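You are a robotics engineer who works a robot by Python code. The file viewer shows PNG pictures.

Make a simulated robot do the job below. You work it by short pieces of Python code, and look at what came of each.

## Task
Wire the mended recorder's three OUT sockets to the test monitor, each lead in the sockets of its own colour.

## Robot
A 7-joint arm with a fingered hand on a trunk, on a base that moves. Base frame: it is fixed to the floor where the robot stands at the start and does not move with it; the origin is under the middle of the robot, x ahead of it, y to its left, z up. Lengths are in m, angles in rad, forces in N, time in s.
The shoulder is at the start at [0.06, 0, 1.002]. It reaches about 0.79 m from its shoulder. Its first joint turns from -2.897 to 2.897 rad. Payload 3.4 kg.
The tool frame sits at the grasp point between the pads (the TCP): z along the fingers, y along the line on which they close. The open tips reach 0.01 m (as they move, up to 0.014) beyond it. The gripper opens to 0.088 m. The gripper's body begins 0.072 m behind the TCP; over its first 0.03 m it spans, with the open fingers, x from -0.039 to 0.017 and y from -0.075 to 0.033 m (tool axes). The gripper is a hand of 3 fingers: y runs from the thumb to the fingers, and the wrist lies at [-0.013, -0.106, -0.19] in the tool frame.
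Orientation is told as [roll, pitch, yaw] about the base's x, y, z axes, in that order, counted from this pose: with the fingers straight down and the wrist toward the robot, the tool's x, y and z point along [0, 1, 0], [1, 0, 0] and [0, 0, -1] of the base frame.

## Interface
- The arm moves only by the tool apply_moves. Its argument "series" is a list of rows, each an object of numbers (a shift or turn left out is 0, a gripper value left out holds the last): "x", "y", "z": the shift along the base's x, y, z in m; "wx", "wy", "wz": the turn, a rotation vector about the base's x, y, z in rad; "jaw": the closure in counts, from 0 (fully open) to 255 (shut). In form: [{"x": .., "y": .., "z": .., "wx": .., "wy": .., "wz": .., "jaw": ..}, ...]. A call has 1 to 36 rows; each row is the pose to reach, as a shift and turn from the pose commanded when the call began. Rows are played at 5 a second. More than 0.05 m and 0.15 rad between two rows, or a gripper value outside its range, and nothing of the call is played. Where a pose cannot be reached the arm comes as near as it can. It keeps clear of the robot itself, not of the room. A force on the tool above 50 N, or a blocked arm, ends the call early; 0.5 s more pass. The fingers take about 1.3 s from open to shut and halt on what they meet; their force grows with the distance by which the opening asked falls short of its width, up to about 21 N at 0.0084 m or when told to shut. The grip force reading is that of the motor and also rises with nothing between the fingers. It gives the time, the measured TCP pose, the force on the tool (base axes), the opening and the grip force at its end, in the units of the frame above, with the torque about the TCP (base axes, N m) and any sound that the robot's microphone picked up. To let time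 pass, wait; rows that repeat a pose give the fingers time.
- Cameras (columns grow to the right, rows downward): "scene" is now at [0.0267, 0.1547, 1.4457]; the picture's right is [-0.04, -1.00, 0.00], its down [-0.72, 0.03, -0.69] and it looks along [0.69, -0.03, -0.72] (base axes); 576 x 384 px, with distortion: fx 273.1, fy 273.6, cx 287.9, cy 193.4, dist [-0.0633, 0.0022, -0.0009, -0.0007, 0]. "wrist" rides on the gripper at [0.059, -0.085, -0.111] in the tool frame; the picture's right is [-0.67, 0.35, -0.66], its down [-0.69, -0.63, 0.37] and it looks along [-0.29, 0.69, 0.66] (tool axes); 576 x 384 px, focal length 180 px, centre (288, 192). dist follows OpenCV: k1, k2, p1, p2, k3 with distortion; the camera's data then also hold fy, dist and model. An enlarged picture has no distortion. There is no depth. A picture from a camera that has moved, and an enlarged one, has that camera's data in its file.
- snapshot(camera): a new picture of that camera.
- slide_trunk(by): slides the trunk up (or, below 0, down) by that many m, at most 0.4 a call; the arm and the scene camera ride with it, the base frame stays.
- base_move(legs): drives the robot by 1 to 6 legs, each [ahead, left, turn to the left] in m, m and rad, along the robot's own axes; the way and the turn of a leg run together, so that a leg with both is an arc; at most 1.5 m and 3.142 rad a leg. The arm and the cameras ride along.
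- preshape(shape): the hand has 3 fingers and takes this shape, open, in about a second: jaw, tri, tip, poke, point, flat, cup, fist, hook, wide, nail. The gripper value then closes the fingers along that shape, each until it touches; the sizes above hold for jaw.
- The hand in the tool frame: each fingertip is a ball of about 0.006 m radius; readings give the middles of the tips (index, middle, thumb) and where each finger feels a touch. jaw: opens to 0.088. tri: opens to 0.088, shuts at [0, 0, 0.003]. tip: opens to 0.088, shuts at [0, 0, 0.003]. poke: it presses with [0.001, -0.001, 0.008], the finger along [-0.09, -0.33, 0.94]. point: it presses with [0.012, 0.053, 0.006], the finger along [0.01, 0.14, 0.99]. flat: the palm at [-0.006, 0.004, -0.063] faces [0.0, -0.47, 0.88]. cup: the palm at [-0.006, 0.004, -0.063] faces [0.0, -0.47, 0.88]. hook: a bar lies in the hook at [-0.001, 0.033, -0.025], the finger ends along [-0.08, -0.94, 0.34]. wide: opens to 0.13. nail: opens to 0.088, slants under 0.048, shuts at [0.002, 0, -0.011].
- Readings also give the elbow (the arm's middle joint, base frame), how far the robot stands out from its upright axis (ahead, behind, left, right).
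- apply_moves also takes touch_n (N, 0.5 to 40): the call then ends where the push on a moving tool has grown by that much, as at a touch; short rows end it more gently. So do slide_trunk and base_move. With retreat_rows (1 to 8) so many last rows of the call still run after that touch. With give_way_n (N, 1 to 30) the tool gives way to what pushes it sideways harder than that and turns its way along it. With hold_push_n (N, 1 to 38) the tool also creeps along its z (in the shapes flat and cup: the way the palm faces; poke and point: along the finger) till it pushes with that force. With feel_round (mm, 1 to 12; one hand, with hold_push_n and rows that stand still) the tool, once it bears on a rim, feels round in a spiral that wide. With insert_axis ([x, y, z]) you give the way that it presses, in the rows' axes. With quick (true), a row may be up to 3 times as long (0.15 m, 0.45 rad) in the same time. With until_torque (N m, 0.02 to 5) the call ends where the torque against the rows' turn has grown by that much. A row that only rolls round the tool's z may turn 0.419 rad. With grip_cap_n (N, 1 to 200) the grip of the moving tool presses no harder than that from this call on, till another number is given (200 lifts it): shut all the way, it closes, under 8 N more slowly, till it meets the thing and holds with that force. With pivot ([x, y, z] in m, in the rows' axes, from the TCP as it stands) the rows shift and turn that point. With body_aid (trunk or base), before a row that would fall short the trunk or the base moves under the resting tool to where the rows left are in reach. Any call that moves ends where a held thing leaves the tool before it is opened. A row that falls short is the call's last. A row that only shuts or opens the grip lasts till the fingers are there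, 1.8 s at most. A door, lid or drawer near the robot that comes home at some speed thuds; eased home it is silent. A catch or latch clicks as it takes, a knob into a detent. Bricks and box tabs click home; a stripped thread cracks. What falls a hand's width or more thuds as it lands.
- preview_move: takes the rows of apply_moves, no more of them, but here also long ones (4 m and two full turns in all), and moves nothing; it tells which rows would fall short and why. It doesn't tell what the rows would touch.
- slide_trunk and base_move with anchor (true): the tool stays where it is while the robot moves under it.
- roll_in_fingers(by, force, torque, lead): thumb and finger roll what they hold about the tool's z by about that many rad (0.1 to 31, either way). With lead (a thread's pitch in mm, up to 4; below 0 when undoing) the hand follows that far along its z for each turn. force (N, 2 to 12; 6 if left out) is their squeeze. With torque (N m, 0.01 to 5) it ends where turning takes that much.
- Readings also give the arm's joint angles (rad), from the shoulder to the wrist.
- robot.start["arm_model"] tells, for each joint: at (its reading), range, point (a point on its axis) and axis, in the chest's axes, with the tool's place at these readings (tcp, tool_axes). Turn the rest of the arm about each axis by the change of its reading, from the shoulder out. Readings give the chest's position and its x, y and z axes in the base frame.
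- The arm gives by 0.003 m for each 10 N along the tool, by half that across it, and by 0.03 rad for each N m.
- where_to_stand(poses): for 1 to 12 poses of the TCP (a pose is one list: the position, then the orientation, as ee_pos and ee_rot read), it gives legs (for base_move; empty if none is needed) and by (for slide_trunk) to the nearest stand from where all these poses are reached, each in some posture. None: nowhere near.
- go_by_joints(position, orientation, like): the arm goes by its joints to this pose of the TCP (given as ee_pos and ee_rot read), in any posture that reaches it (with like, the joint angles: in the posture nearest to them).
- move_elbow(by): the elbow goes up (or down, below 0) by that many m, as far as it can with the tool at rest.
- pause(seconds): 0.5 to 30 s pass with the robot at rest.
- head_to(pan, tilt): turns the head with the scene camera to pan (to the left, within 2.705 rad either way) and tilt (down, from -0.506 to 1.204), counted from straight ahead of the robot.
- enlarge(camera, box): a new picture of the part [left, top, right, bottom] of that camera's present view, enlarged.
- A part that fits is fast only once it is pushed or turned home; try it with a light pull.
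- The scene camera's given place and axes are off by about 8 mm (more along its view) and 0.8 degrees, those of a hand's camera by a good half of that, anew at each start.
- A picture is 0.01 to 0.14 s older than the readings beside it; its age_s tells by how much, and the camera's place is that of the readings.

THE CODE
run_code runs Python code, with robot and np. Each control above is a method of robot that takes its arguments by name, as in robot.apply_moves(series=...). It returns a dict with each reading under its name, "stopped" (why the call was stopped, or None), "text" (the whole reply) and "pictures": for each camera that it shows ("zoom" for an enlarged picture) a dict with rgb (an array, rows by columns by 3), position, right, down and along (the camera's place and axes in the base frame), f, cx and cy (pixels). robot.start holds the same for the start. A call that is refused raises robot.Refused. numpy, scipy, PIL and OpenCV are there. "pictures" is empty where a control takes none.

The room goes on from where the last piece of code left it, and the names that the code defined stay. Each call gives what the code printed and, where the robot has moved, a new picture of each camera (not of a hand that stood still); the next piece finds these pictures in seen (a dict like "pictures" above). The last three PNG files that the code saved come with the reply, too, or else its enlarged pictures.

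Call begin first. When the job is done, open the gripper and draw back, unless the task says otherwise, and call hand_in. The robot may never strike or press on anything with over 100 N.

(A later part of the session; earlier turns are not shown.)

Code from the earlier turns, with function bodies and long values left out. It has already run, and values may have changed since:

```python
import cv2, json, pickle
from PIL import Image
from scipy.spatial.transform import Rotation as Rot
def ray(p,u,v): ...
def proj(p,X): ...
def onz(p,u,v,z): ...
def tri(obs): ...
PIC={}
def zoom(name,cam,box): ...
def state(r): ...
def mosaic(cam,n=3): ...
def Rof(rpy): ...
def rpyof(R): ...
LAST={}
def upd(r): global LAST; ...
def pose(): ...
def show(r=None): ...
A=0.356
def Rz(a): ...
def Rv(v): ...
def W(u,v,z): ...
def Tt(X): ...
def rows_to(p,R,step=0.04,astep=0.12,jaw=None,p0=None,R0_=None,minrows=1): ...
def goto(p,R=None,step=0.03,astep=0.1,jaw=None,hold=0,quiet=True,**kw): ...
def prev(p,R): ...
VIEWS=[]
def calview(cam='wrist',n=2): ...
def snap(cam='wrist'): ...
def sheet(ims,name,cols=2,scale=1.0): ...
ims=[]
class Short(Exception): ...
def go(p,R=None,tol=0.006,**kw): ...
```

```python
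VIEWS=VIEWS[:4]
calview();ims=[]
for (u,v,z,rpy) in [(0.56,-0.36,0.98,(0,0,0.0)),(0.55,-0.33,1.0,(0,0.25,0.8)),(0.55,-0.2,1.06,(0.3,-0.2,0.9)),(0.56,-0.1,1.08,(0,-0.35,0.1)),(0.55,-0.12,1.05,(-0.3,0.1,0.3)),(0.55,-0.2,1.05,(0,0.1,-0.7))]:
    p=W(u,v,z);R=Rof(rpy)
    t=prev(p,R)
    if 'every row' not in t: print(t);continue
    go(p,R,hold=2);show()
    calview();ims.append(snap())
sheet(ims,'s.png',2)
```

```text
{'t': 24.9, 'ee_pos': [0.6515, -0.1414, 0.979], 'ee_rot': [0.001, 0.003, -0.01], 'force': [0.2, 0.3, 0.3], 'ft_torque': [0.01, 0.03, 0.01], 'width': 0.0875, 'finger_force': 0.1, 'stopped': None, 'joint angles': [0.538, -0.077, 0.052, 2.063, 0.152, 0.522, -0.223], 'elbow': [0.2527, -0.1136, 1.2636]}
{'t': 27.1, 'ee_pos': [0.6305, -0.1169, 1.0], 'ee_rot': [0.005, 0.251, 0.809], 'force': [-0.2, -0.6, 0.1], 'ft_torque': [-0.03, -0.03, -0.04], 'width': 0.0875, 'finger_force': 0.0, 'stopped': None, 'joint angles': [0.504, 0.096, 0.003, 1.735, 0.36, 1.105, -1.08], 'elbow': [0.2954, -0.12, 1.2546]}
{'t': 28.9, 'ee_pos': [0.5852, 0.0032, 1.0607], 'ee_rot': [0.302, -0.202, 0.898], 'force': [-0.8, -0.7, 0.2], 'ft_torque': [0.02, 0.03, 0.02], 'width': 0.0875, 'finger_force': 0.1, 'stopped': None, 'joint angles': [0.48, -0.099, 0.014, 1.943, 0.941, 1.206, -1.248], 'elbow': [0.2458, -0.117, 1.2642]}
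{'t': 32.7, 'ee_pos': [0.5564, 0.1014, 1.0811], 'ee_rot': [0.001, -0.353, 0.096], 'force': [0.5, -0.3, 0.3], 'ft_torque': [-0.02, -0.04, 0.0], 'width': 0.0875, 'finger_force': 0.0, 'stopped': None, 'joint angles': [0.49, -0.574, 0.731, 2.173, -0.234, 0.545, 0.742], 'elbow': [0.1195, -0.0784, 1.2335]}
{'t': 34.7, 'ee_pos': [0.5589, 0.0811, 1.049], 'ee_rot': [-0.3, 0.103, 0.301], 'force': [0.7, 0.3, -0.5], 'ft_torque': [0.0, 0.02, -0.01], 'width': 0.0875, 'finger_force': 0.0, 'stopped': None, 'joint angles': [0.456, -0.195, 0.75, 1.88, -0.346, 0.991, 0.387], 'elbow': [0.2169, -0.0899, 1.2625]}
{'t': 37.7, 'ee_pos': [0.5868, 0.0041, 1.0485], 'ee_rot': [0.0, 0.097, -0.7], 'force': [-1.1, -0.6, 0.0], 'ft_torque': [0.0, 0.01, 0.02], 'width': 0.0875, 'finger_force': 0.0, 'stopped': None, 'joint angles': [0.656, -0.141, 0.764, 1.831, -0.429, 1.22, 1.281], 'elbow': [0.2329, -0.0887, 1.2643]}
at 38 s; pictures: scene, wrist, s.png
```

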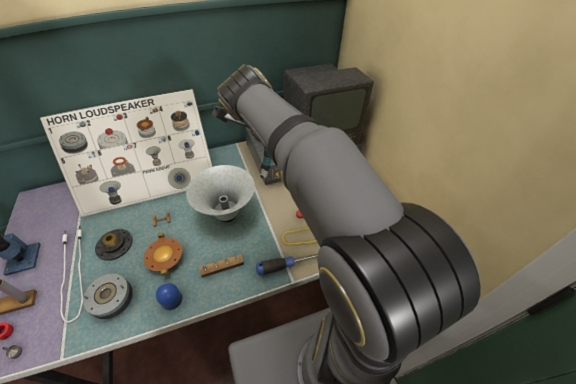

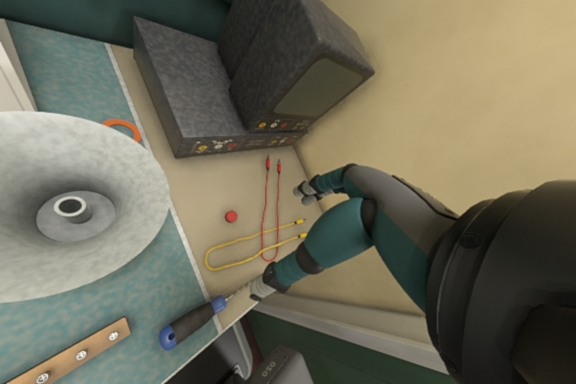

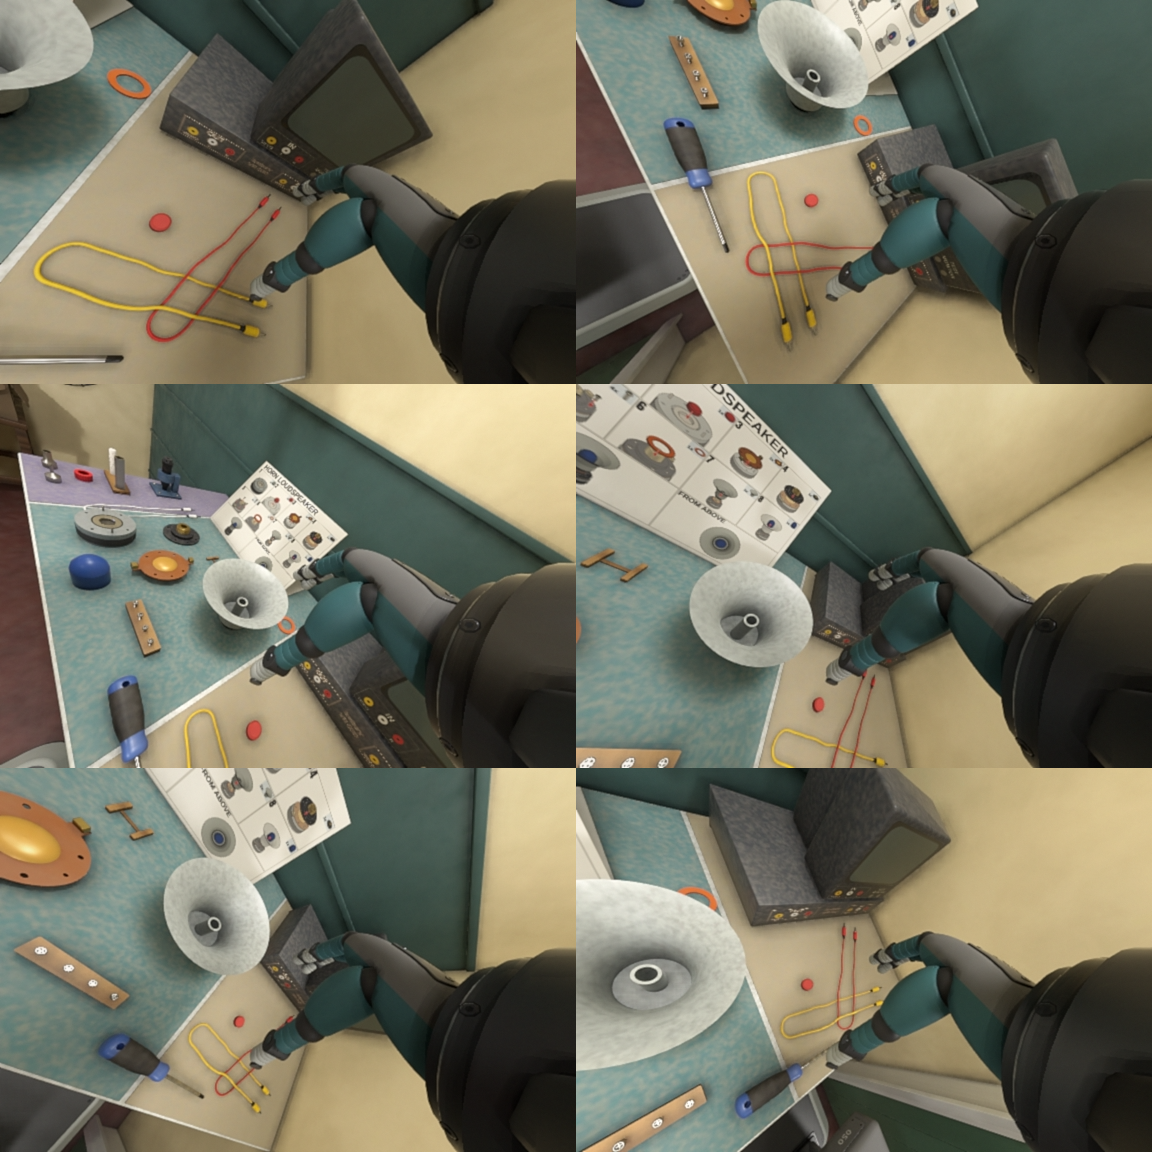

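```python
from scipy.optimize import least_squares
sift=cv2.SIFT_create(contrastThreshold=0.012)
def camR(p):
    M=np.array([p['right'],p['down'],p['along']],float).T
    U,_,Vt=np.linalg.svd(M);return U@Vt
def feats(view):
    P=[];D=[]
    for t in view['tiles']:
        g=cv2.cvtColor(t['rgb'],cv2.COLOR_RGB2GRAY)
        k,d=sift.detectAndCompute(g,None)
        if d is None: continue
        xy=np.array([q.pt for q in k])+0.5
        P.append((xy-[t['cx'],t['cy']])/t['f']);D.append(d)
    P=np.vstack(P);D=np.vstack(D);D=np.sqrt(D/D.sum(1,keepdims=True)).astype(np.float32)
    view['P']=P;view['D']=D;view['R']=camR(view['tiles'][0]);view['o']=np.array(view['tiles'][0]['position'])
for v in VIEWS: feats(v)
bf=cv2.BFMatcher()
def dirs(P,R,s=1.0):
    d=np.c_[P*s,np.ones(len(P))];d/=np.linalg.norm(d,axis=1,keepdims=True);return d@R.T
def pairtri(o1,d1,o2,d2):
    b=o2-o1;c=(d1*d2).sum(1);p=d1@b;q=d2@b
    t1=(p-c*q)/(1-c*c+1e-12);t2=(c*p-q)/(1-c*c+1e-12)
    n=np.cross(d1,d2);n/=np.linalg.norm(n,axis=1,keepdims=True)
    return t1,t2,(n@b)
def matchall(VS):
    M=[]
    for i in range(len(VS)):
        for j in range(i+1,len(VS)):
            a,b=VS[i],VS[j]
            if np.linalg.norm(a['o']-b['o'])<0.04: continue
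            m=[x for x,y in bf.knnMatch(a['D'],b['D'],k=2) if x.distance<0.75*y.distance]
            if not m: continue
            P1=a['P'][[x.queryIdx for x in m]];P2=b['P'][[x.trainIdx for x in m]]
            t1,t2,e=pairtri(a['o'],dirs(P1,a['R']),b['o'],dirs(P2,b['R']))
            ok=(t1>0.2)&(t2>0.2)&(t1<1.3)&(t2<1.3)&(np.abs(e)/t1<0.04)&(np.linalg.norm(P1-P2,axis=1)>0.01)
            if ok.sum()>8: M.append((i,j,P1[ok],P2[ok]))
    return M
M=matchall(VIEWS)
print([(i,j,len(a)) for i,j,a,b in M])
def res(x,perview=False):
    out=[]
    Rs=[];os_=[]
    for k,v in enumerate(VIEWS):
        R=v['R']@Rv(x[:3]);o=v['o']+v['R']@x[3:6]
        if perview:
            y=x[7+6*k:13+6*k];R=Rv(y[:3])@R;o=o+y[3:]
        Rs.append(R);os_.append(o)
    for i,j,P1,P2 in M:
        t1,t2,e=pairtri(os_[i],dirs(P1,Rs[i],1+x[6]),os_[j],dirs(P2,Rs[j],1+x[6]))
        out.append(e/np.hypot(t1,t2)/0.001)
    if perview:
        y=x[7:].reshape(-1,6);out.append((y[:,:3]/0.001).ravel()*3);out.append((y[:,3:]/0.0005).ravel()*3)
    return np.concatenate(out)
sol=least_squares(res,np.zeros(7),loss='soft_l1',x_scale=0.001)
sol=least_squares(res,sol.x,loss='cauchy',x_scale=0.001)
print(sol.x,np.median(np.abs(res(np.zeros(7)))),np.median(np.abs(res(sol.x))))
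sol2=least_squares(lambda x:res(x,True),np.r_[sol.x,np.zeros(6*len(VIEWS))],loss='soft_l1',f_scale=1.0,x_scale=0.001)
print(sol2.x[:7],np.median(np.abs(res(sol2.x,True))));print(sol2.x[7:].reshape(-1,6)*1000)
```

```text
[(0, 1, 276), (0, 2, 68), (0, 3, 83), (0, 4, 97), (0, 5, 23), (0, 6, 224), (0, 7, 250), (0, 8, 552), (0, 9, 579), (0, 10, 109), (1, 2, 332), (1, 3, 222), (1, 4, 195), (1, 5, 233), (1, 6, 394), (1, 7, 143), (1, 8, 220), (1, 9, 248), (1, 10, 40), (2, 4, 399), (2, 5, 340), (2, 6, 127), (2, 7, 118), (2, 8, 50), (2, 9, 50), (2, 10, 94), (3, 4, 466), (3, 5, 259), (3, 6, 75), (3, 7, 107), (3, 8, 71), (3, 9, 61), (3, 10, 126), (4, 5, 292), (4, 6, 128), (4, 7, 90), (4, 8, 116), (4, 9, 93), (4, 10, 226), (5, 6, 194), (5, 7, 160), (5, 8, 22), (5, 9, 16), (5, 10, 25), (6, 7, 248), (6, 8, 141), (6, 9, 162), (6, 10, 19), (7, 8, 110), (7, 9, 85), (7, 10, 15), (8, 10, 153), (9, 10, 165)]
[ 0.0046  0.0062  0.0013 -0.0037 -0.0048 -0.0079 -0.0048] 2.592057144895537 0.8565469653959514
[ 0.0067  0.0054  0.0015 -0.0029 -0.0053 -0.0072 -0.0005] 0.31322657722996106
[[ 0.1188 -0.0562 -0.8536 -0.1963 -0.2645 -0.4077]
 [ 0.1049  1.341  -0.6075  1.5644  0.0992 -0.0404]
 [-1.054   0.6355 -0.0962 -0.0191 -0.0823 -0.1934]
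 [ 0.0205 -0.0958  1.3601  0.1593  1.5335 -0.1387]
 [-0.4062 -0.0616 -0.5916 -0.4329 -0.0422  0.1968]
 [ 0.2098  0.9031  0.6026  0.4328 -0.181   0.4443]
 [ 0.4145 -0.0148 -1.3322 -0.175  -0.3444 -0.0911]
 [ 0.1136 -0.2163  0.3653  0.0471  0.1518  1.3018]
 [-0.579  -0.4806  1.421  -0.4304 -0.5156  0.2991]
 [-0.1597 -0.1514  0.236   0.0986  0.536   0.0573]
 [ 0.4072 -0.0265 -0.3331  0.0111  1.0729 -0.2706]]
at 38 s; pictures: none, as the robot has not moved
```

```python
CAL=sol2.x[:7].copy()
def fix(p,cal=None):
    cal=CAL if cal is None else cal
    q=dict(p);R=camR(p);q['position']=np.array(p['position'])+R@cal[3:6];R=R@Rv(cal[:3])
    q['right'],q['down'],q['along']=R.T;q['f']=p['f']/(1+cal[6]);q['cx']=p['cx']-0.5;q['cy']=p['cy']-0.5;q['raw']=p
    return q
x=sol2.x;pts=[]
for i,j,P1,P2 in M:
    z=[]
    for k,P in((i,P1),(j,P2)):
        v=VIEWS[k];y=x[7+6*k:13+6*k]
        R=Rv(y[:3])@v['R']@Rv(x[:3]);o=v['o']+v['R']@x[3:6]+y[3:]
        z+=[o,dirs(P,R,1+x[6])]
    t1,t2,e=pairtri(*z);ang=np.arccos((z[1]*z[3]).sum(1))
    ok=(np.abs(e)<0.0007)&(ang>0.25)
    pts.append((z[0]+z[1]*t1[:,None])[ok])
pts=np.vstack(pts);Q=pts@Rz(-A).T
print(len(Q))
h,b=np.histogram(Q[:,2],bins=np.arange(0.73,0.80,0.002));print(list(zip(b.round(3),h)))
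import matplotlib
```

```text
3103
[(np.float64(0.73), np.int64(0)), (np.float64(0.732), np.int64(0)), (np.float64(0.734), np.int64(0)), (np.float64(0.736), np.int64(0)), (np.float64(0.738), np.int64(0)), (np.float64(0.74), np.int64(0)), (np.float64(0.742), np.int64(0)), (np.float64(0.744), np.int64(0)), (np.float64(0.746), np.int64(0)), (np.float64(0.748), np.int64(0)), (np.float64(0.75), np.int64(0)), (np.float64(0.752), np.int64(0)), (np.float64(0.754), np.int64(0)), (np.float64(0.756), np.int64(0)), (np.float64(0.758), np.int64(0)), (np.float64(0.76), np.int64(1)), (np.float64(0.762), np.int64(0)), (np.float64(0.764), np.int64(0)), (np.float64(0.766), np.int64(0)), (np.float64(0.768), np.int64(0)), (np.float64(0.77), np.int64(0)), (np.float64(0.772), np.int64(1)), (np.float64(0.774), np.int64(2)), (np.float64(0.776), np.int64(1)), (np.float64(0.778), np.int64(33)), (np.float64(0.78), np.int64(572)), (np.float64(0.782), np.int64(940)), (np.float64(0.784), np.int64(48)), (np.float64(0.786), np.int64(22)), (np.float64(0.788), np.int64(24)), (np.float64(0.79), np.int64(10)), (np.float64(0.792), np.int64(7)), (np.float64(0.794), np.int64(8)), (np.float64(0.796), np.int64(2)), (np.float64(0.798), np.int64(3))]
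Traceback (most recent call last):
  File "code14", line 21, in <module>
    import matplotlib
ModuleNotFoundError: No module named 'matplotlib'
at 38 s; pictures: none, as the robot has not moved
```

```python
def wz(name,Xs,margin=0.02,minw=96):
    p=fix(snap());uv=np.array([proj(p,np.array(X)+d) for X in Xs for d in np.r_[np.eye(3),-np.eye(3)]*margin])
    lo,hi=uv.min(0),uv.max(0);c=(lo+hi)/2;w=max(minw,hi[0]-lo[0],(hi[1]-lo[1])*1.5);w=min(w,576);h=w/1.5
    c[0]=np.clip(c[0],w/2,576-w/2);c[1]=np.clip(c[1],h/2,384-h/2)
    q=fix(robot.enlarge(camera='wrist',box=[float(c[0]-w/2),float(c[1]-h/2),float(c[0]+w/2),float(c[1]+h/2)])['pictures']['zoom'])
    q['pose']=pose();PIC[name]=q;return q
go(W(0.58,-0.36,0.98),Rof((0,0,-0.15)),hold=2);show()
v1=wz('v1',[W(0.77,-0.26,0.79),W(0.77,-0.44,0.87),W(0.77,-0.52,0.79)],0.015)
v1r=wz('v1r',[W(0.69,-0.42,0.76),W(0.69,-0.46,0.76)],0.03)
```

```text
{'t': 40.3, 'ee_pos': [0.6681, -0.1367, 0.9826], 'ee_rot': [-0.001, -0.001, -0.153], 'force': [0.1, -0.1, 0.4], 'ft_torque': [-0.03, 0.0, -0.03], 'width': 0.0875, 'finger_force': 0.1, 'stopped': None, 'joint angles': [0.724, -0.035, 0.304, 2.009, -0.094, 0.525, 0.159], 'elbow': [0.2643, -0.1149, 1.2625]}
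at 40 s; pictures: scene, wrist, 133_zoom.png, 135_zoom.png
```

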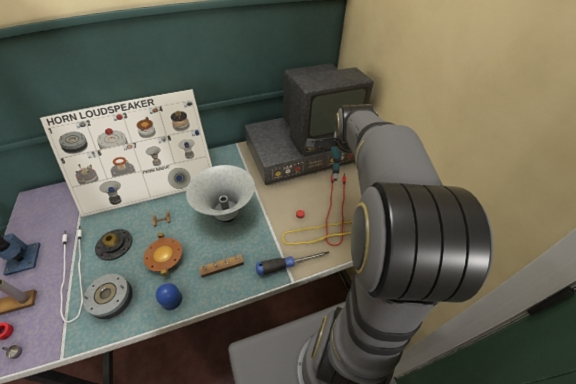

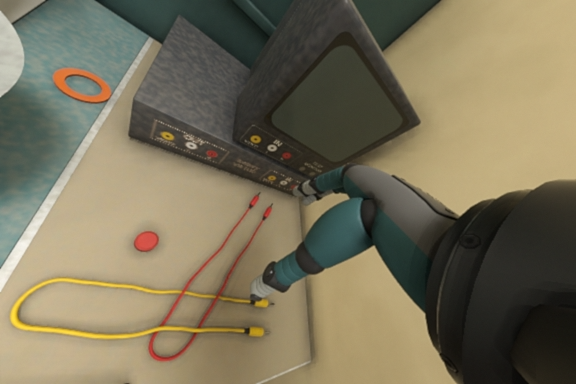

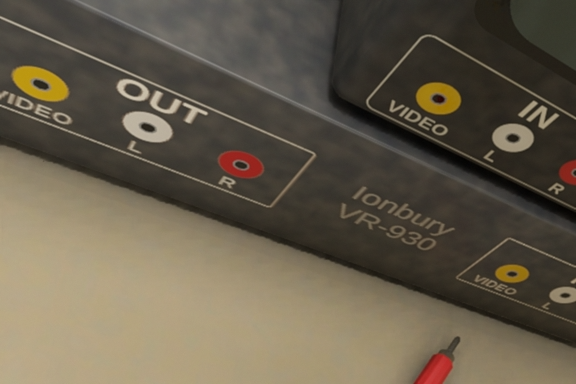

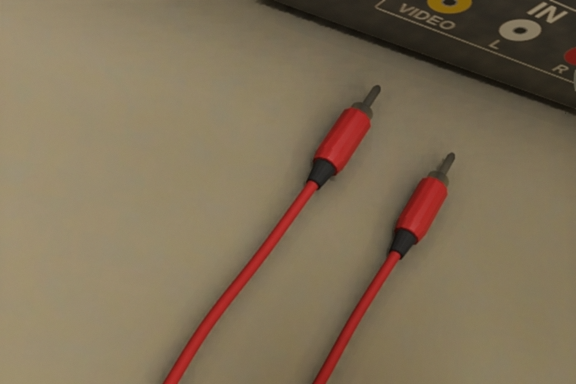

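```python
TZ=0.7822
m=(np.abs(Q[:,2]-TZ)<0.003);c=np.linalg.lstsq(np.c_[Q[m,0]-0.6,Q[m,1]+0.3,np.ones(m.sum())],Q[m,2],rcond=None)[0];print('plane',c,Q[m].min(0),Q[m].max(0))
def vtiles(k):
    v=VIEWS[k];y=sol2.x[7+6*k:13+6*k];out=[]
    for t in v['tiles']:
        q=fix(t);q['position']=q['position']+y[3:]
        for n in('right','down','along'): q[n]=Rv(y[:3])@q[n]
        out.append(q)
    return out
w=fix(seen['wrist'])
v5=fix(dict(VIEWS[5]['tiles'][0],f=VIEWS[5]['tiles'][0]['f']/2,cx=288,cy=192))
v10=fix(dict(VIEWS[10]['tiles'][0],f=VIEWS[10]['tiles'][0]['f']/2,cx=288,cy=192))
v2=fix(dict(VIEWS[2]['tiles'][0],f=VIEWS[2]['tiles'][0]['f']/2,cx=288,cy=192))
for n,a,b in [('oy',(40,84),(204,144)),('my',(438,98),(262,124))]:
    print(n,Tt(tri([(v1,*a),(v10,*b)])[0]),tri([(v1,*a),(v10,*b)])[1])
for n,p in dict(tip=(378,87),collar=(365,106),bodyfront=(361,111),bodyrear=(327,162),boot=(314,184),sideL=(329,128),sideR=(358,146),tip2=(452,154),front2=(435,181),rear2=(408,233),boot2=(397,254)).items():
    print(n,Tt(onz(v1r,*p,TZ+0.006)))
for n,p in dict(corner=(313,361),wall1=(301,205),recL=(129,136),cap=(146,241)).items(): print(n,Tt(onz(w,*p,TZ)))
```

```text
plane [-0.0003 -0.0011  0.7824] [ 0.4019 -0.4485  0.7794] [1.0001 0.2086 0.7852]
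oy [ 0.7446 -0.2607  0.8328] [0.0041, 0.0041]
my [ 0.7523 -0.3702  0.9016] [0.0009, 0.0009]
tip [ 0.7279 -0.4548  0.7882]
collar [ 0.7182 -0.4496  0.7882]
bodyfront [ 0.7156 -0.448   0.7882]
bodyrear [ 0.6915 -0.4355  0.7882]
boot [ 0.6819 -0.4311  0.7882]
sideL [ 0.7047 -0.4352  0.7882]
sideR [ 0.7012 -0.4477  0.7882]
tip2 [ 0.71   -0.4902  0.7882]
front2 [ 0.6965 -0.4824  0.7882]
rear2 [ 0.673  -0.4709  0.7882]
boot2 [ 0.6641 -0.4665  0.7882]
corner [ 0.408  -0.5994  0.7822]
wall1 [ 0.7359 -0.5947  0.7822]
recL [ 0.7494 -0.2145  0.7822]
cap [ 0.5954 -0.2803  0.7822]
at 40 s; pictures: none, as the robot has not moved
```

```python
K=np.array([0,0,1.])
def hand(ang,s,tilt,roll=0.0):
    # ang: pin heading in the table frame; s: pin along s*tool x; roll about the pin
    d=W(np.cos(ang),np.sin(ang),0)
    z=-K*np.cos(tilt)+d*np.sin(tilt);x=s*(d*np.cos(tilt)+K*np.sin(tilt))
    return Rv(d*roll)@np.array([x,np.cross(z,x),z]).T
D=np.pi/180
SK=dict(oy=W(0.749,-0.260,0.826),ow=W(0.749,-0.292,0.826),orr=W(0.749,-0.324,0.826),my=W(0.752,-0.370,0.901),mw=W(0.752,-0.402,0.901),mr=W(0.752,-0.434,0.901))
def pz(p,R):
    print('wrist',Tt(p+R@[-0.013,-0.106,-0.19]),'cam',Tt(p+R@[0.059,-0.085,-0.111]));print(prev(p,R))
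pz(W(0.62,-0.33,0.92),hand(0,-1,30*D));pz(W(0.62,-0.42,0.92),hand(0,1,35*D))
go(W(0.62,-0.33,0.92),hand(0,-1,30*D),hold=2);show()
a1=wz('a1',[SK['oy'],SK['orr']],0.012);a2=wz('a2',[SK['my'],SK['mr']],0.012)
```

```text
wrist [ 0.5363 -0.436   1.091 ] cam [ 0.5134 -0.415   0.9866]
every row is in reach
fingertips at the last pose, as now bent (base frame): [[0.676, -0.048, 0.915], [0.687, -0.043, 0.921], [0.714, -0.14, 0.919]]
wrist [ 0.5004 -0.314   1.0682] cam [ 0.6047 -0.335   1.0448]
every row is in reach
fingertips at the last pose, as now bent (base frame): [[0.75, -0.221, 0.92], [0.74, -0.226, 0.911], [0.71, -0.13, 0.918]]
{'t': 45.1, 'ee_pos': [0.6947, -0.0925, 0.9188], 'ee_rot': [-0.521, 0.006, 1.928], 'force': [0.1, 0.0, 0.0], 'ft_torque': [0.02, 0.05, 0.0], 'width': 0.0875, 'finger_force': 0.1, 'stopped': None, 'joint angles': [0.82, 0.471, 0.269, 1.649, 0.757, 1.159, -2.69], 'elbow': [0.374, -0.1753, 1.2225]}
at 45 s; pictures: scene, wrist, 141_zoom.png, 143_zoom.png
```

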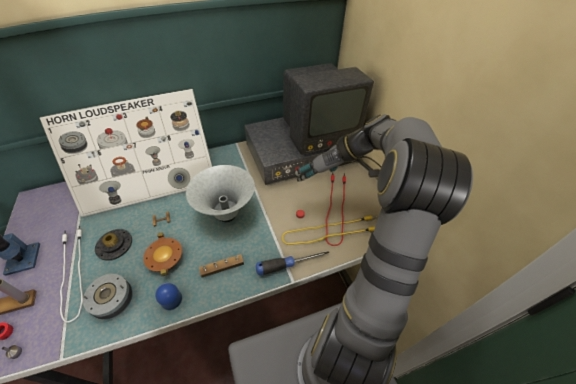

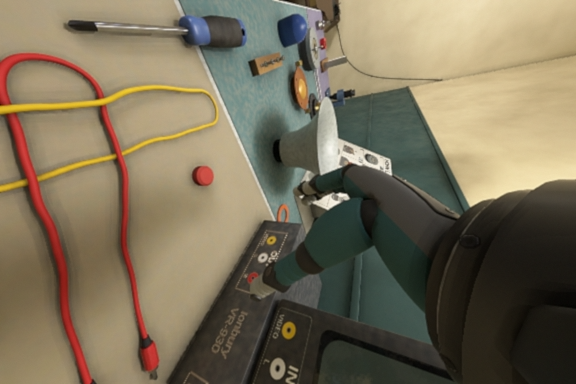

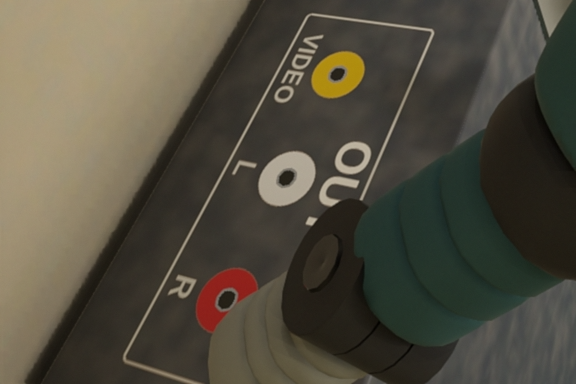

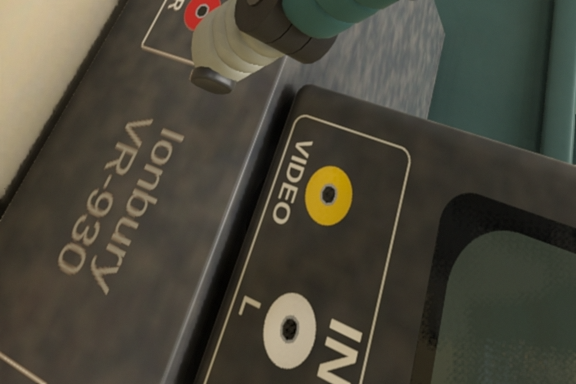

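```python
go(W(0.62,-0.37,0.97),hand(0,-1,30*D,25*D) if Tt(hand(0,-1,30*D,25*D)@[-0.013,-0.106,-0.19])[1]>-0.1 else hand(0,-1,30*D,-25*D),hold=2);show()
a3=wz('a3',[SK['oy'],SK['orr']],0.012);a4=wz('a4',[SK['my'],SK['mr']],0.012);f1=snap()
go(W(0.60,-0.36,0.97),Rof((0,0,A)))
go(W(0.62,-0.42,0.93),hand(0,1,25*D),hold=2);show()
b1=wz('b1',[SK['oy'],SK['orr']],0.012);b2=wz('b2',[SK['my'],SK['mr']],0.012)
sheet([a3,a4,b1,b2],'s.png')
```

```text
{'t': 46.8, 'ee_pos': [0.7115, -0.1304, 0.9699], 'ee_rot': [-0.529, 0.438, 1.93], 'force': [-0.1, 1.0, 0.0], 'ft_torque': [0.03, 0.0, 0.01], 'width': 0.0875, 'finger_force': 0.1, 'stopped': None, 'joint angles': [0.698, 0.286, 0.204, 1.637, 0.442, 1.019, -2.555], 'elbow': [0.3392, -0.1416, 1.2425]}
{'t': 55.8, 'ee_pos': [0.7271, -0.1777, 0.9303], 'ee_rot': [0.436, 0.001, -1.22], 'force': [-1.0, -0.3, 0.1], 'ft_torque': [-0.01, 0.01, 0.0], 'width': 0.0875, 'finger_force': 0.2, 'stopped': None, 'joint angles': [-0.161, 0.274, -0.562, 1.943, -0.764, 0.485, 1.984], 'elbow': [0.3327, -0.0831, 1.245]}
at 56 s; pictures: scene, wrist, s.png
```

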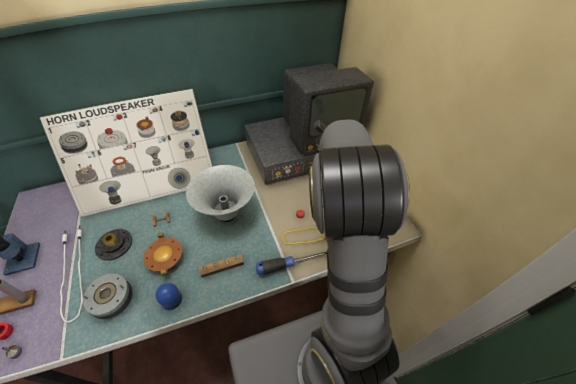

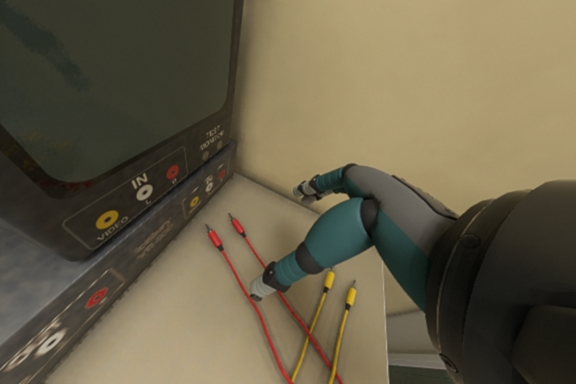

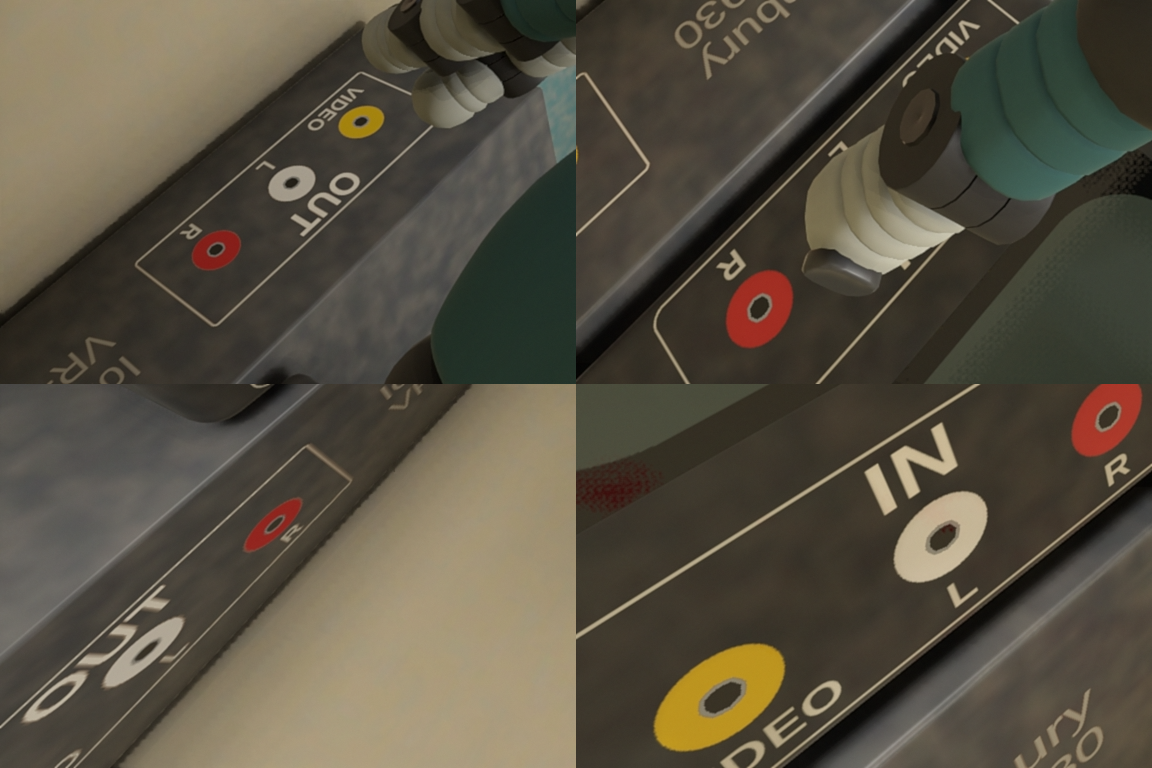

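```python
OBS=dict(oy=[(a1,337.5,73.5),(v1,40,84),(a3,361,121.5)],ow=[(a1,287,177),(v1,148,127),(a3,291.5,183),(b1,144,269)],orr=[(a1,227,299.5),(v1,241,165),(a3,216,249.5),(b1,274,141)],
 my=[(a2,329,194),(v1,438,98),(b2,147,312)],mw=[(a2,290,328),(v1,513,138),(b2,366,153)],mr=[(a4,183.5,308.5),(b2,532,33)])
for n,o in OBS.items():
    X,e=tri(o);SK[n]=X;print(n,Tt(X),e)
wb=fix(seen['wrist'])
for n,p in dict(y1tip=(333,268),y1rear=(326,291),y2tip=(354,281),y2rear=(348,310)).items(): print(n,Tt(onz(wb,*p,TZ+0.006)))
c1=wz('c1',[onz(wb,330,280,TZ+.006),onz(wb,351,297,TZ+.006)],0.02)
c2=wz('c2',[W(0.70,-0.44,TZ),W(0.685,-0.477,TZ)],0.02)
```

```text
oy [ 0.7441 -0.2586  0.8258] [0.0007, 0.001, 0.0005]
ow [ 0.7446 -0.2933  0.8262] [0.001, 0.0009, 0.0009, 0.0014]
orr [ 0.7452 -0.3275  0.8263] [0.0009, 0.0008, 0.001, 0.0016]
my [ 0.752  -0.3707  0.9001] [0.0012, 0.0009, 0.0017]
mw [ 0.7524 -0.4047  0.9002] [0.0012, 0.0007, 0.0014]
mr [ 0.7507 -0.4379  0.9024] [0.0009, 0.0009]
y1tip [ 0.5084 -0.4927  0.7882]
y1rear [ 0.5129 -0.4522  0.7882]
y2tip [ 0.4683 -0.4895  0.7882]
y2rear [ 0.4739 -0.4424  0.7882]
at 56 s; pictures: 159_zoom.png, 161_zoom.png
```

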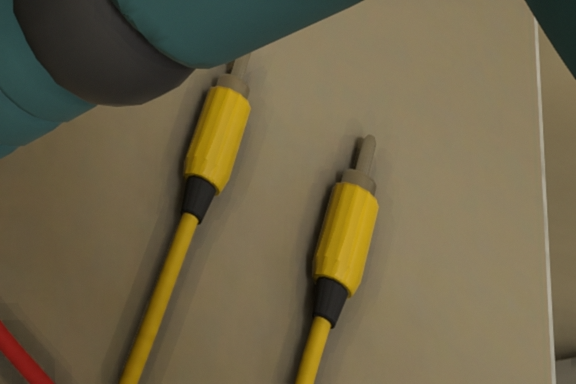

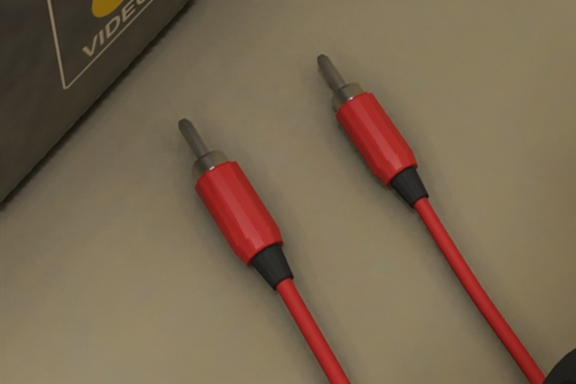

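```python
go(W(0.58,-0.36,1.0),Rof((0,0,A)))
go(W(0.57,-0.25,1.10),hand(0,-1,30*D,20*D),jaw=215,hold=4);print(LAST['text'])
def sz(name,Xs,margin=0.02,minw=96):
    p=snap('scene');uv=np.array([proj(p,np.array(X)+d) for X in Xs for d in np.r_[np.eye(3),-np.eye(3)]*margin])
    lo,hi=uv.min(0),uv.max(0);c=(lo+hi)/2;w=max(minw,hi[0]-lo[0],(hi[1]-lo[1])*1.5);w=min(w,576);h=w/1.5
    c[0]=np.clip(c[0],w/2,576-w/2);c[1]=np.clip(c[1],h/2,384-h/2)
    q=robot.enlarge(camera='scene',box=[float(c[0]-w/2),float(c[1]-h/2),float(c[0]+w/2),float(c[1]+h/2)])['pictures']['zoom']
    q['pose']=pose();PIC[name]=q;return q
p,R=pose()
h1=sz('h1',[p,p-R[:,2]*0.08],0.03)
h2=wz('h2',[p],0.025)
```

```text
t: 63.8
ee_pos: [0.6201, -0.0362, 1.0991]
ee_rot: [-0.521, -0.349, 1.924]
force: [-0.2, -0.1, 0.1]
mean force: [-0.33, 0.22, 0.01]
ft_torque: [0.03, 0.0, -0.02]
width: 0.0125
finger_force: 0.1
shape: jaw
fingertips: [[0.0048, 0.0125, 0.0035], [-0.0087, 0.0129, 0.0028], [0.0005, -0.0143, 0.0033]]
joint angles: [0.332, 0.113, -0.316, 1.674, 1.115, 1.642, -2.393]
elbow: [0.2962, -0.1257, 1.2574]
joints allow a turn about the tool's z of: [4.887, -1.047]
trunk travel left (down, up): [-0.475, 0.115]
robot x, y, heading: [0.1772, -0.1375, 0.355]
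stands out: [0.466, 0.279, 0.271, 0.279]
chest position: [0.1807, -0.1356, 1.0008]
chest axes: [[0.9367, 0.35, 0.0004], [-0.35, 0.9367, -0.0003], [-0.0005, 0.0001, 1.0]]
head pan, tilt: [-0.349, 0.848]
stops so far: 1
at 64 s; pictures: scene, wrist, 165_zoom.png, 167_zoom.png
```

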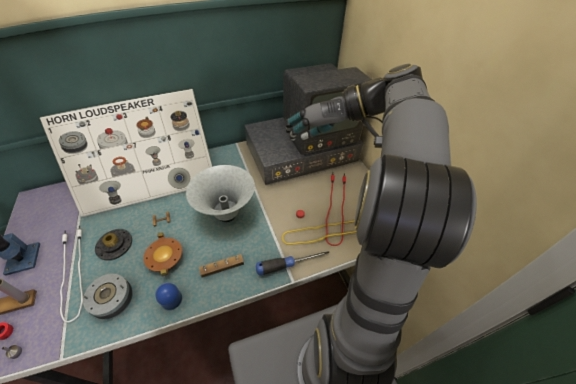

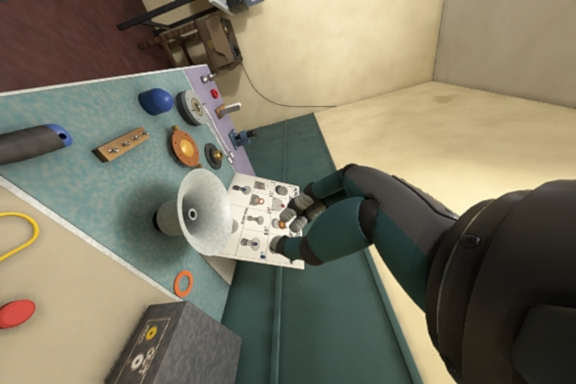

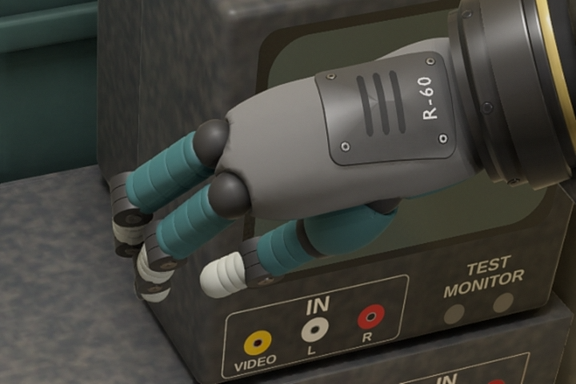

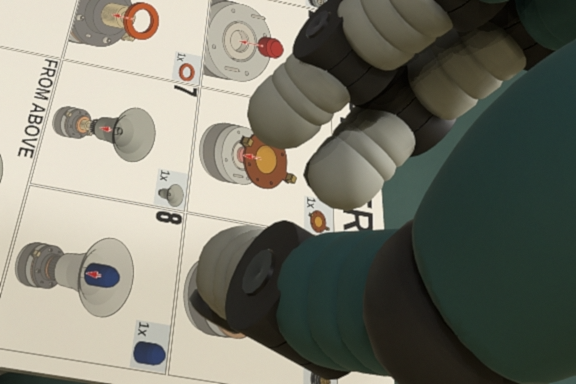

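```python
p,R=h1['pose']
def onplane(pic,u,v,P0,n):
    o,d=ray(pic,u,v);return o+d*((P0-o)@n)/(d@n)
print('view dir in tool',R.T@ray(h1,200,260)[1])
for n,q,x in [('ttip',(218,277),0),('tIP',(258,263),0),('tMCP',(305,237),0),('tCMC',(375,205),0),('itip',(153,287),0.005),('iDIP',(150,262),0.005),('iPIP',(157,240),0.008),('iMCP',(230,192),0.012)]:
    print(n,R.T@(onplane(h1,*q,p+R[:,0]*x,R[:,0])-p))
for t in LAST['fingertips']: print(proj(h2,p+R@np.array(t)))
# horn rim
wf=fix(seen['wrist'])
Xh,e=tri([(wf,192.5,214),(v10,70,206),(v2,74,60)]);print('horn tube',Tt(Xh),e)
def rimres(x):
    out=[]
    for pic,pts in [(v10,[(169,190),(120,138),(60,114),(140,252),(60,295)]),(wf,[(200,168),(178,200),(205,253),(232,210)]),(v2,[(167,75),(130,20),(100,116),(30,100)])]:
        for q in pts:
            X=onz(pic,*q,x[2]);out.append(np.hypot(*(X[:2]-x[:2]))-x[3])
    return out
s=least_squares(rimres,[Xh[0],Xh[1],0.89,0.08]);print('rim',Tt(s.x[:3]),s.x[3],np.round(s.fun,3))
```

```text
view dir in tool [-0.4218 -0.4984  0.7574]
ttip [ 0.     -0.0067  0.0105]
tIP [ 0.     -0.0157 -0.0025]
tMCP [ 0.     -0.0219 -0.0238]
tCMC [ 0.     -0.0334 -0.0493]
itip [0.005  0.0193 0.0131]
iDIP [ 0.005   0.0297 -0.0044]
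iPIP [ 0.008   0.0383 -0.0248]
iMCP [ 0.012   0.0349 -0.0652]
[279.0439 122.7577]
[340.9365 175.0333]
[231.4661 285.0862]
horn tube [ 0.6653 -0.0702  0.8586] [0.0005, 0.0007, 0.0011]
rim [ 0.6642 -0.0646  0.8962] 0.0977366351283232 [ 0.002 -0.004  0.002 -0.004 -0.006 -0.007 -0.012 -0.005  0.006  0.002
 -0.002  0.016  0.012]
at 64 s; pictures: none, as the robot has not moved
```

```python
for n,o in dict(r1tip=[(v1r,378,86),(c2,183,120)],r1boot=[(v1r,314,183),(c2,285,284)],r2tip=[(v1r,452.5,153),(c2,322,55)],r2boot=[(v1r,397,253),(c2,421,202)]).items():
    X,e=tri(o);print(n,Tt(X),e)
PROF=[(0,0.0008),(0.0015,0.0016),(0.011,0.0016),(0.011,0.0042),(0.0145,0.0042),(0.0145,0.0058),(0.036,0.006),(0.040,0.005),(0.040,0.0038),(0.050,0.0025)]
def drawplug(pic,tip,d,img=None,col=(0,255,255),sc=2):
    if img is None: img=cv2.resize(pic['rgb'],None,fx=sc,fy=sc,interpolation=cv2.INTER_CUBIC)
    vd=tip-pic['position'];e1=np.cross(d,vd);e1/=np.linalg.norm(e1);e2=np.cross(d,e1)
    P=lambda X:tuple(np.round(((proj(pic,X)+0.5)*sc-0.5)*16).astype(int).tolist())
    for s in(1,-1):
        q=[P(tip-d*a+s*e1*r) for a,r in PROF]
        for a,b in zip(q,q[1:]): cv2.line(img,a,b,col,1,cv2.LINE_AA,4)
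    for a,r in(PROF[3],PROF[5],PROF[7],PROF[9]):
        q=[P(tip-d*a+r*(e1*np.cos(t)+e2*np.sin(t))) for t in np.linspace(0,2*np.pi,25)]
        for a_,b in zip(q,q[1:]): cv2.line(img,a_,b,col,1,cv2.LINE_AA,4)
    return img
def lying(pic,tipuv,bootuv,z=None):
    z=TZ+0.006 if z is None else z
    a=onz(pic,*tipuv,z);b=onz(pic,*bootuv,z);L=np.linalg.norm(a-b);d=(a-b)/L
    print('tip',Tt(a),'len',round(L,4),'heading',np.degrees(np.arctan2(*Tt(d)[[1,0]])).round(1));return a,d
r1=lying(c2,(183,120),(285,284));r2=lying(c2,(322,55),(421,202));y2=lying(c1,(369,136),(322,321))
Image.fromarray(drawplug(c2,*r2,img=drawplug(c2,*r1))).save('o1.png')
Image.fromarray(drawplug(c1,*y2)).save('o2.png')
ang=np.arctan2(*Tt(y2[1])[[1,0]])
pz(y2[0]-y2[1]*0.033+K*0.005,hand(ang,-1,22*D))
```

```text
r1tip [ 0.7285 -0.4564  0.7872] [0.0012, 0.0012]
r1boot [ 0.6807 -0.4308  0.7904] [0.0011, 0.0011]
r2tip [ 0.7097 -0.4912  0.789 ] [0.0013, 0.0013]
r2boot [ 0.6631 -0.4658  0.7907] [0.0009, 0.0009]
tip [ 0.7276 -0.4571  0.7882] len 0.053 heading -27.5
tip [ 0.7094 -0.493   0.7882] len 0.0528 heading -28.4
tip [ 0.4683 -0.4923  0.7882] len 0.052 heading -99.1
wrist [ 0.3783 -0.3845  0.9742] cam [ 0.405  -0.3511  0.874 ]
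every row is in reach
fingertips at the last pose, as now bent (base frame): [[0.617, -0.26, 0.789], [0.619, -0.273, 0.794], [0.591, -0.27, 0.791]]
at 64 s; pictures: scene, wrist, o1.png, o2.png
```

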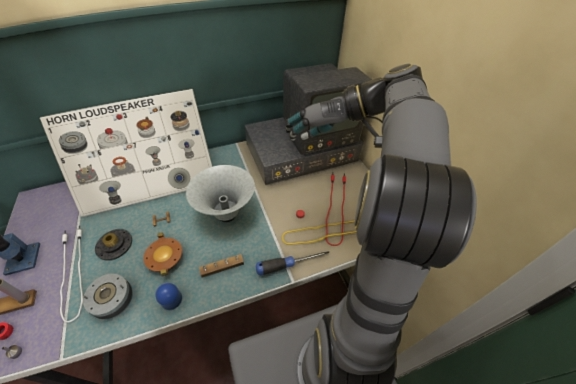

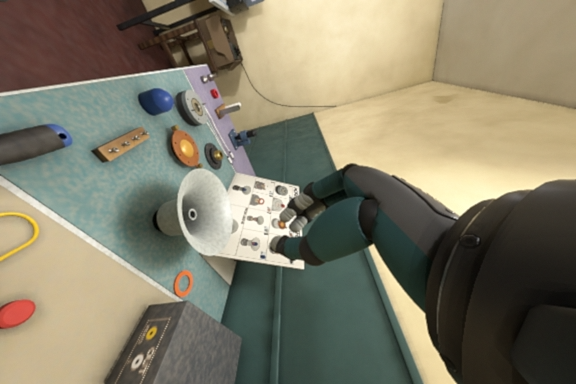

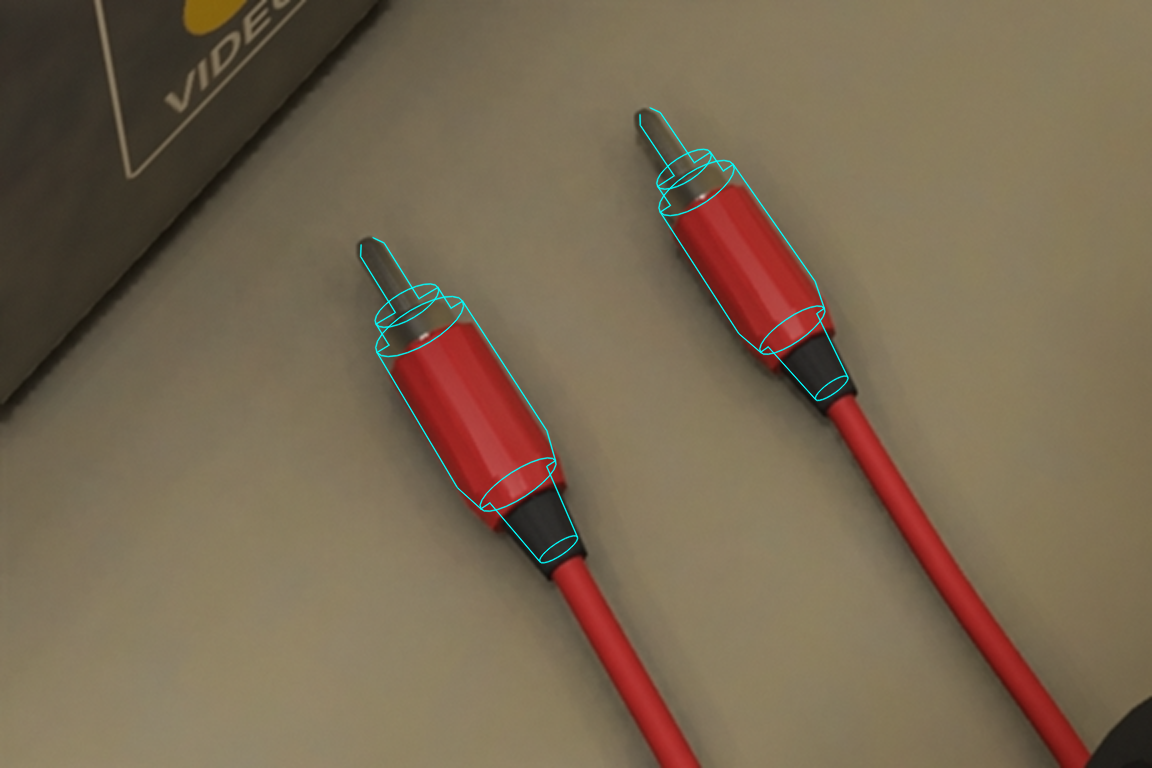

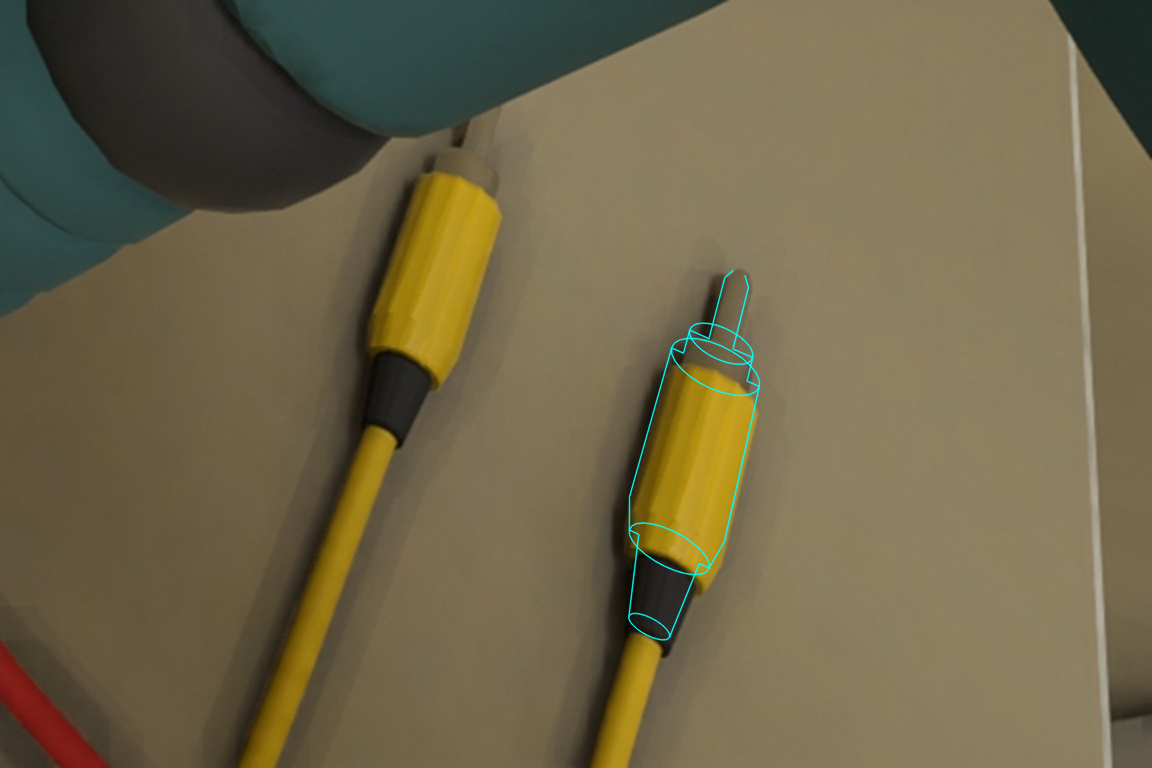

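```python
PROF=[(0,0.0008),(0.0015,0.0017),(0.0135,0.0017),(0.0135,0.0042),(0.018,0.0042),(0.018,0.0055),(0.039,0.0056),(0.0435,0.0048),(0.0435,0.0038),(0.052,0.0027)]
PR=0.0056
TIPS=np.array([[0.0048,0.0122,0.0035],[-0.0087,0.0125,0.0028],[0.0005,-0.0138,0.0033]])
def heading(d): return np.arctan2(*Tt(d)[[1,0]])
def grasp_pose(plug,s,tilt,front=0.025,roll=None):
    tip,d=plug;ang=heading(d)
    if roll is None:
        rs=np.linspace(-0.3,0.3,121);roll=rs[np.argmin([abs(((TIPS@hand(ang,s,tilt,r).T)[:2,2]).min()-(hand(ang,s,tilt,r)@TIPS[2])[2]) for r in rs])]
    R=hand(ang,s,tilt,roll);T=TIPS@R.T;dh=W(np.cos(ang),np.sin(ang),0);lat=np.cross(K,dh)
    mid=((T[0]+T[1])/2+T[2])/2
    p=tip-dh*front-dh*(T[:2]@dh).max()-lat*(mid@lat)
    p[2]=TZ+0.007-T[:,2].min()
    print('roll',round(roll/D,1),'tips from pin tip',((tip-(p+T))@dh),'lat',((p+T-tip)@lat),'h',(p+T)[:,2]-TZ)
    return p,R
pg,Rg=grasp_pose(y2,-1,22*D)
go(W(0.56,-0.36,1.0),Rof((0,0,A)),jaw=180)
print(prev(pg+K*0.06,Rg))
go(pg+K*0.12,Rg);show()
go(pg+K*0.05,Rg,hold=3);print(LAST['text'])
g1=wz('g1',[y2[0],y2[0]-y2[1]*0.055],0.012)
Image.fromarray(drawplug(g1,*y2)).save('o1.png')
```

```text
roll 4.0 tips from pin tip [0.0373 0.025  0.0333] lat [ 0.0131  0.013  -0.013 ] h [0.007  0.0127 0.007 ]
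every row is in reach
fingertips at the last pose, as now bent (base frame): [[0.622, -0.258, 0.85], [0.624, -0.271, 0.855], [0.585, -0.27, 0.85]]
{'t': 69.3, 'ee_pos': [0.6053, -0.2659, 0.9154], 'ee_rot': [-0.387, -0.071, 0.2], 'force': [-0.1, -0.1, -0.2], 'ft_torque': [-0.01, 0.0, 0.01], 'width': 0.0234, 'finger_force': 0.0, 'stopped': None, 'joint angles': [0.223, -0.113, -0.567, 2.374, 0.916, 0.124, -1.646], 'elbow': [0.2393, -0.1339, 1.2638]}
t: 70.6
ee_pos: [0.6033, -0.263, 0.8416]
ee_rot: [-0.382, -0.069, 0.193]
force: [0.1, -0.1, 0.2]
mean force: [0.68, 0.04, -0.11]
ft_torque: [0.01, 0.03, -0.01]
width: 0.0234
finger_force: 0.1
shape: jaw
fingertips: [[0.0055, 0.0193, 0.0039], [-0.0094, 0.018, 0.0036], [0.0002, -0.02, 0.0028]]
joint angles: [-0.124, 0.208, -0.944, 2.435, 2.257, 0.353, -2.861]
elbow: [0.3148, -0.1054, 1.253]
joints allow a turn about the tool's z of: [6.283, 0.0]
trunk travel left (down, up): [-0.475, 0.115]
robot x, y, heading: [0.1772, -0.1375, 0.355]
stands out: [0.4, 0.279, 0.271, 0.29]
chest position: [0.1806, -0.1356, 1.0013]
chest axes: [[0.9367, 0.35, 0.0005], [-0.35, 0.9367, -0.0003], [-0.0006, 0.0001, 1.0]]
head pan, tilt: [-0.349, 0.848]
stops so far: 1
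at 71 s; pictures: scene, wrist, o1.png
```

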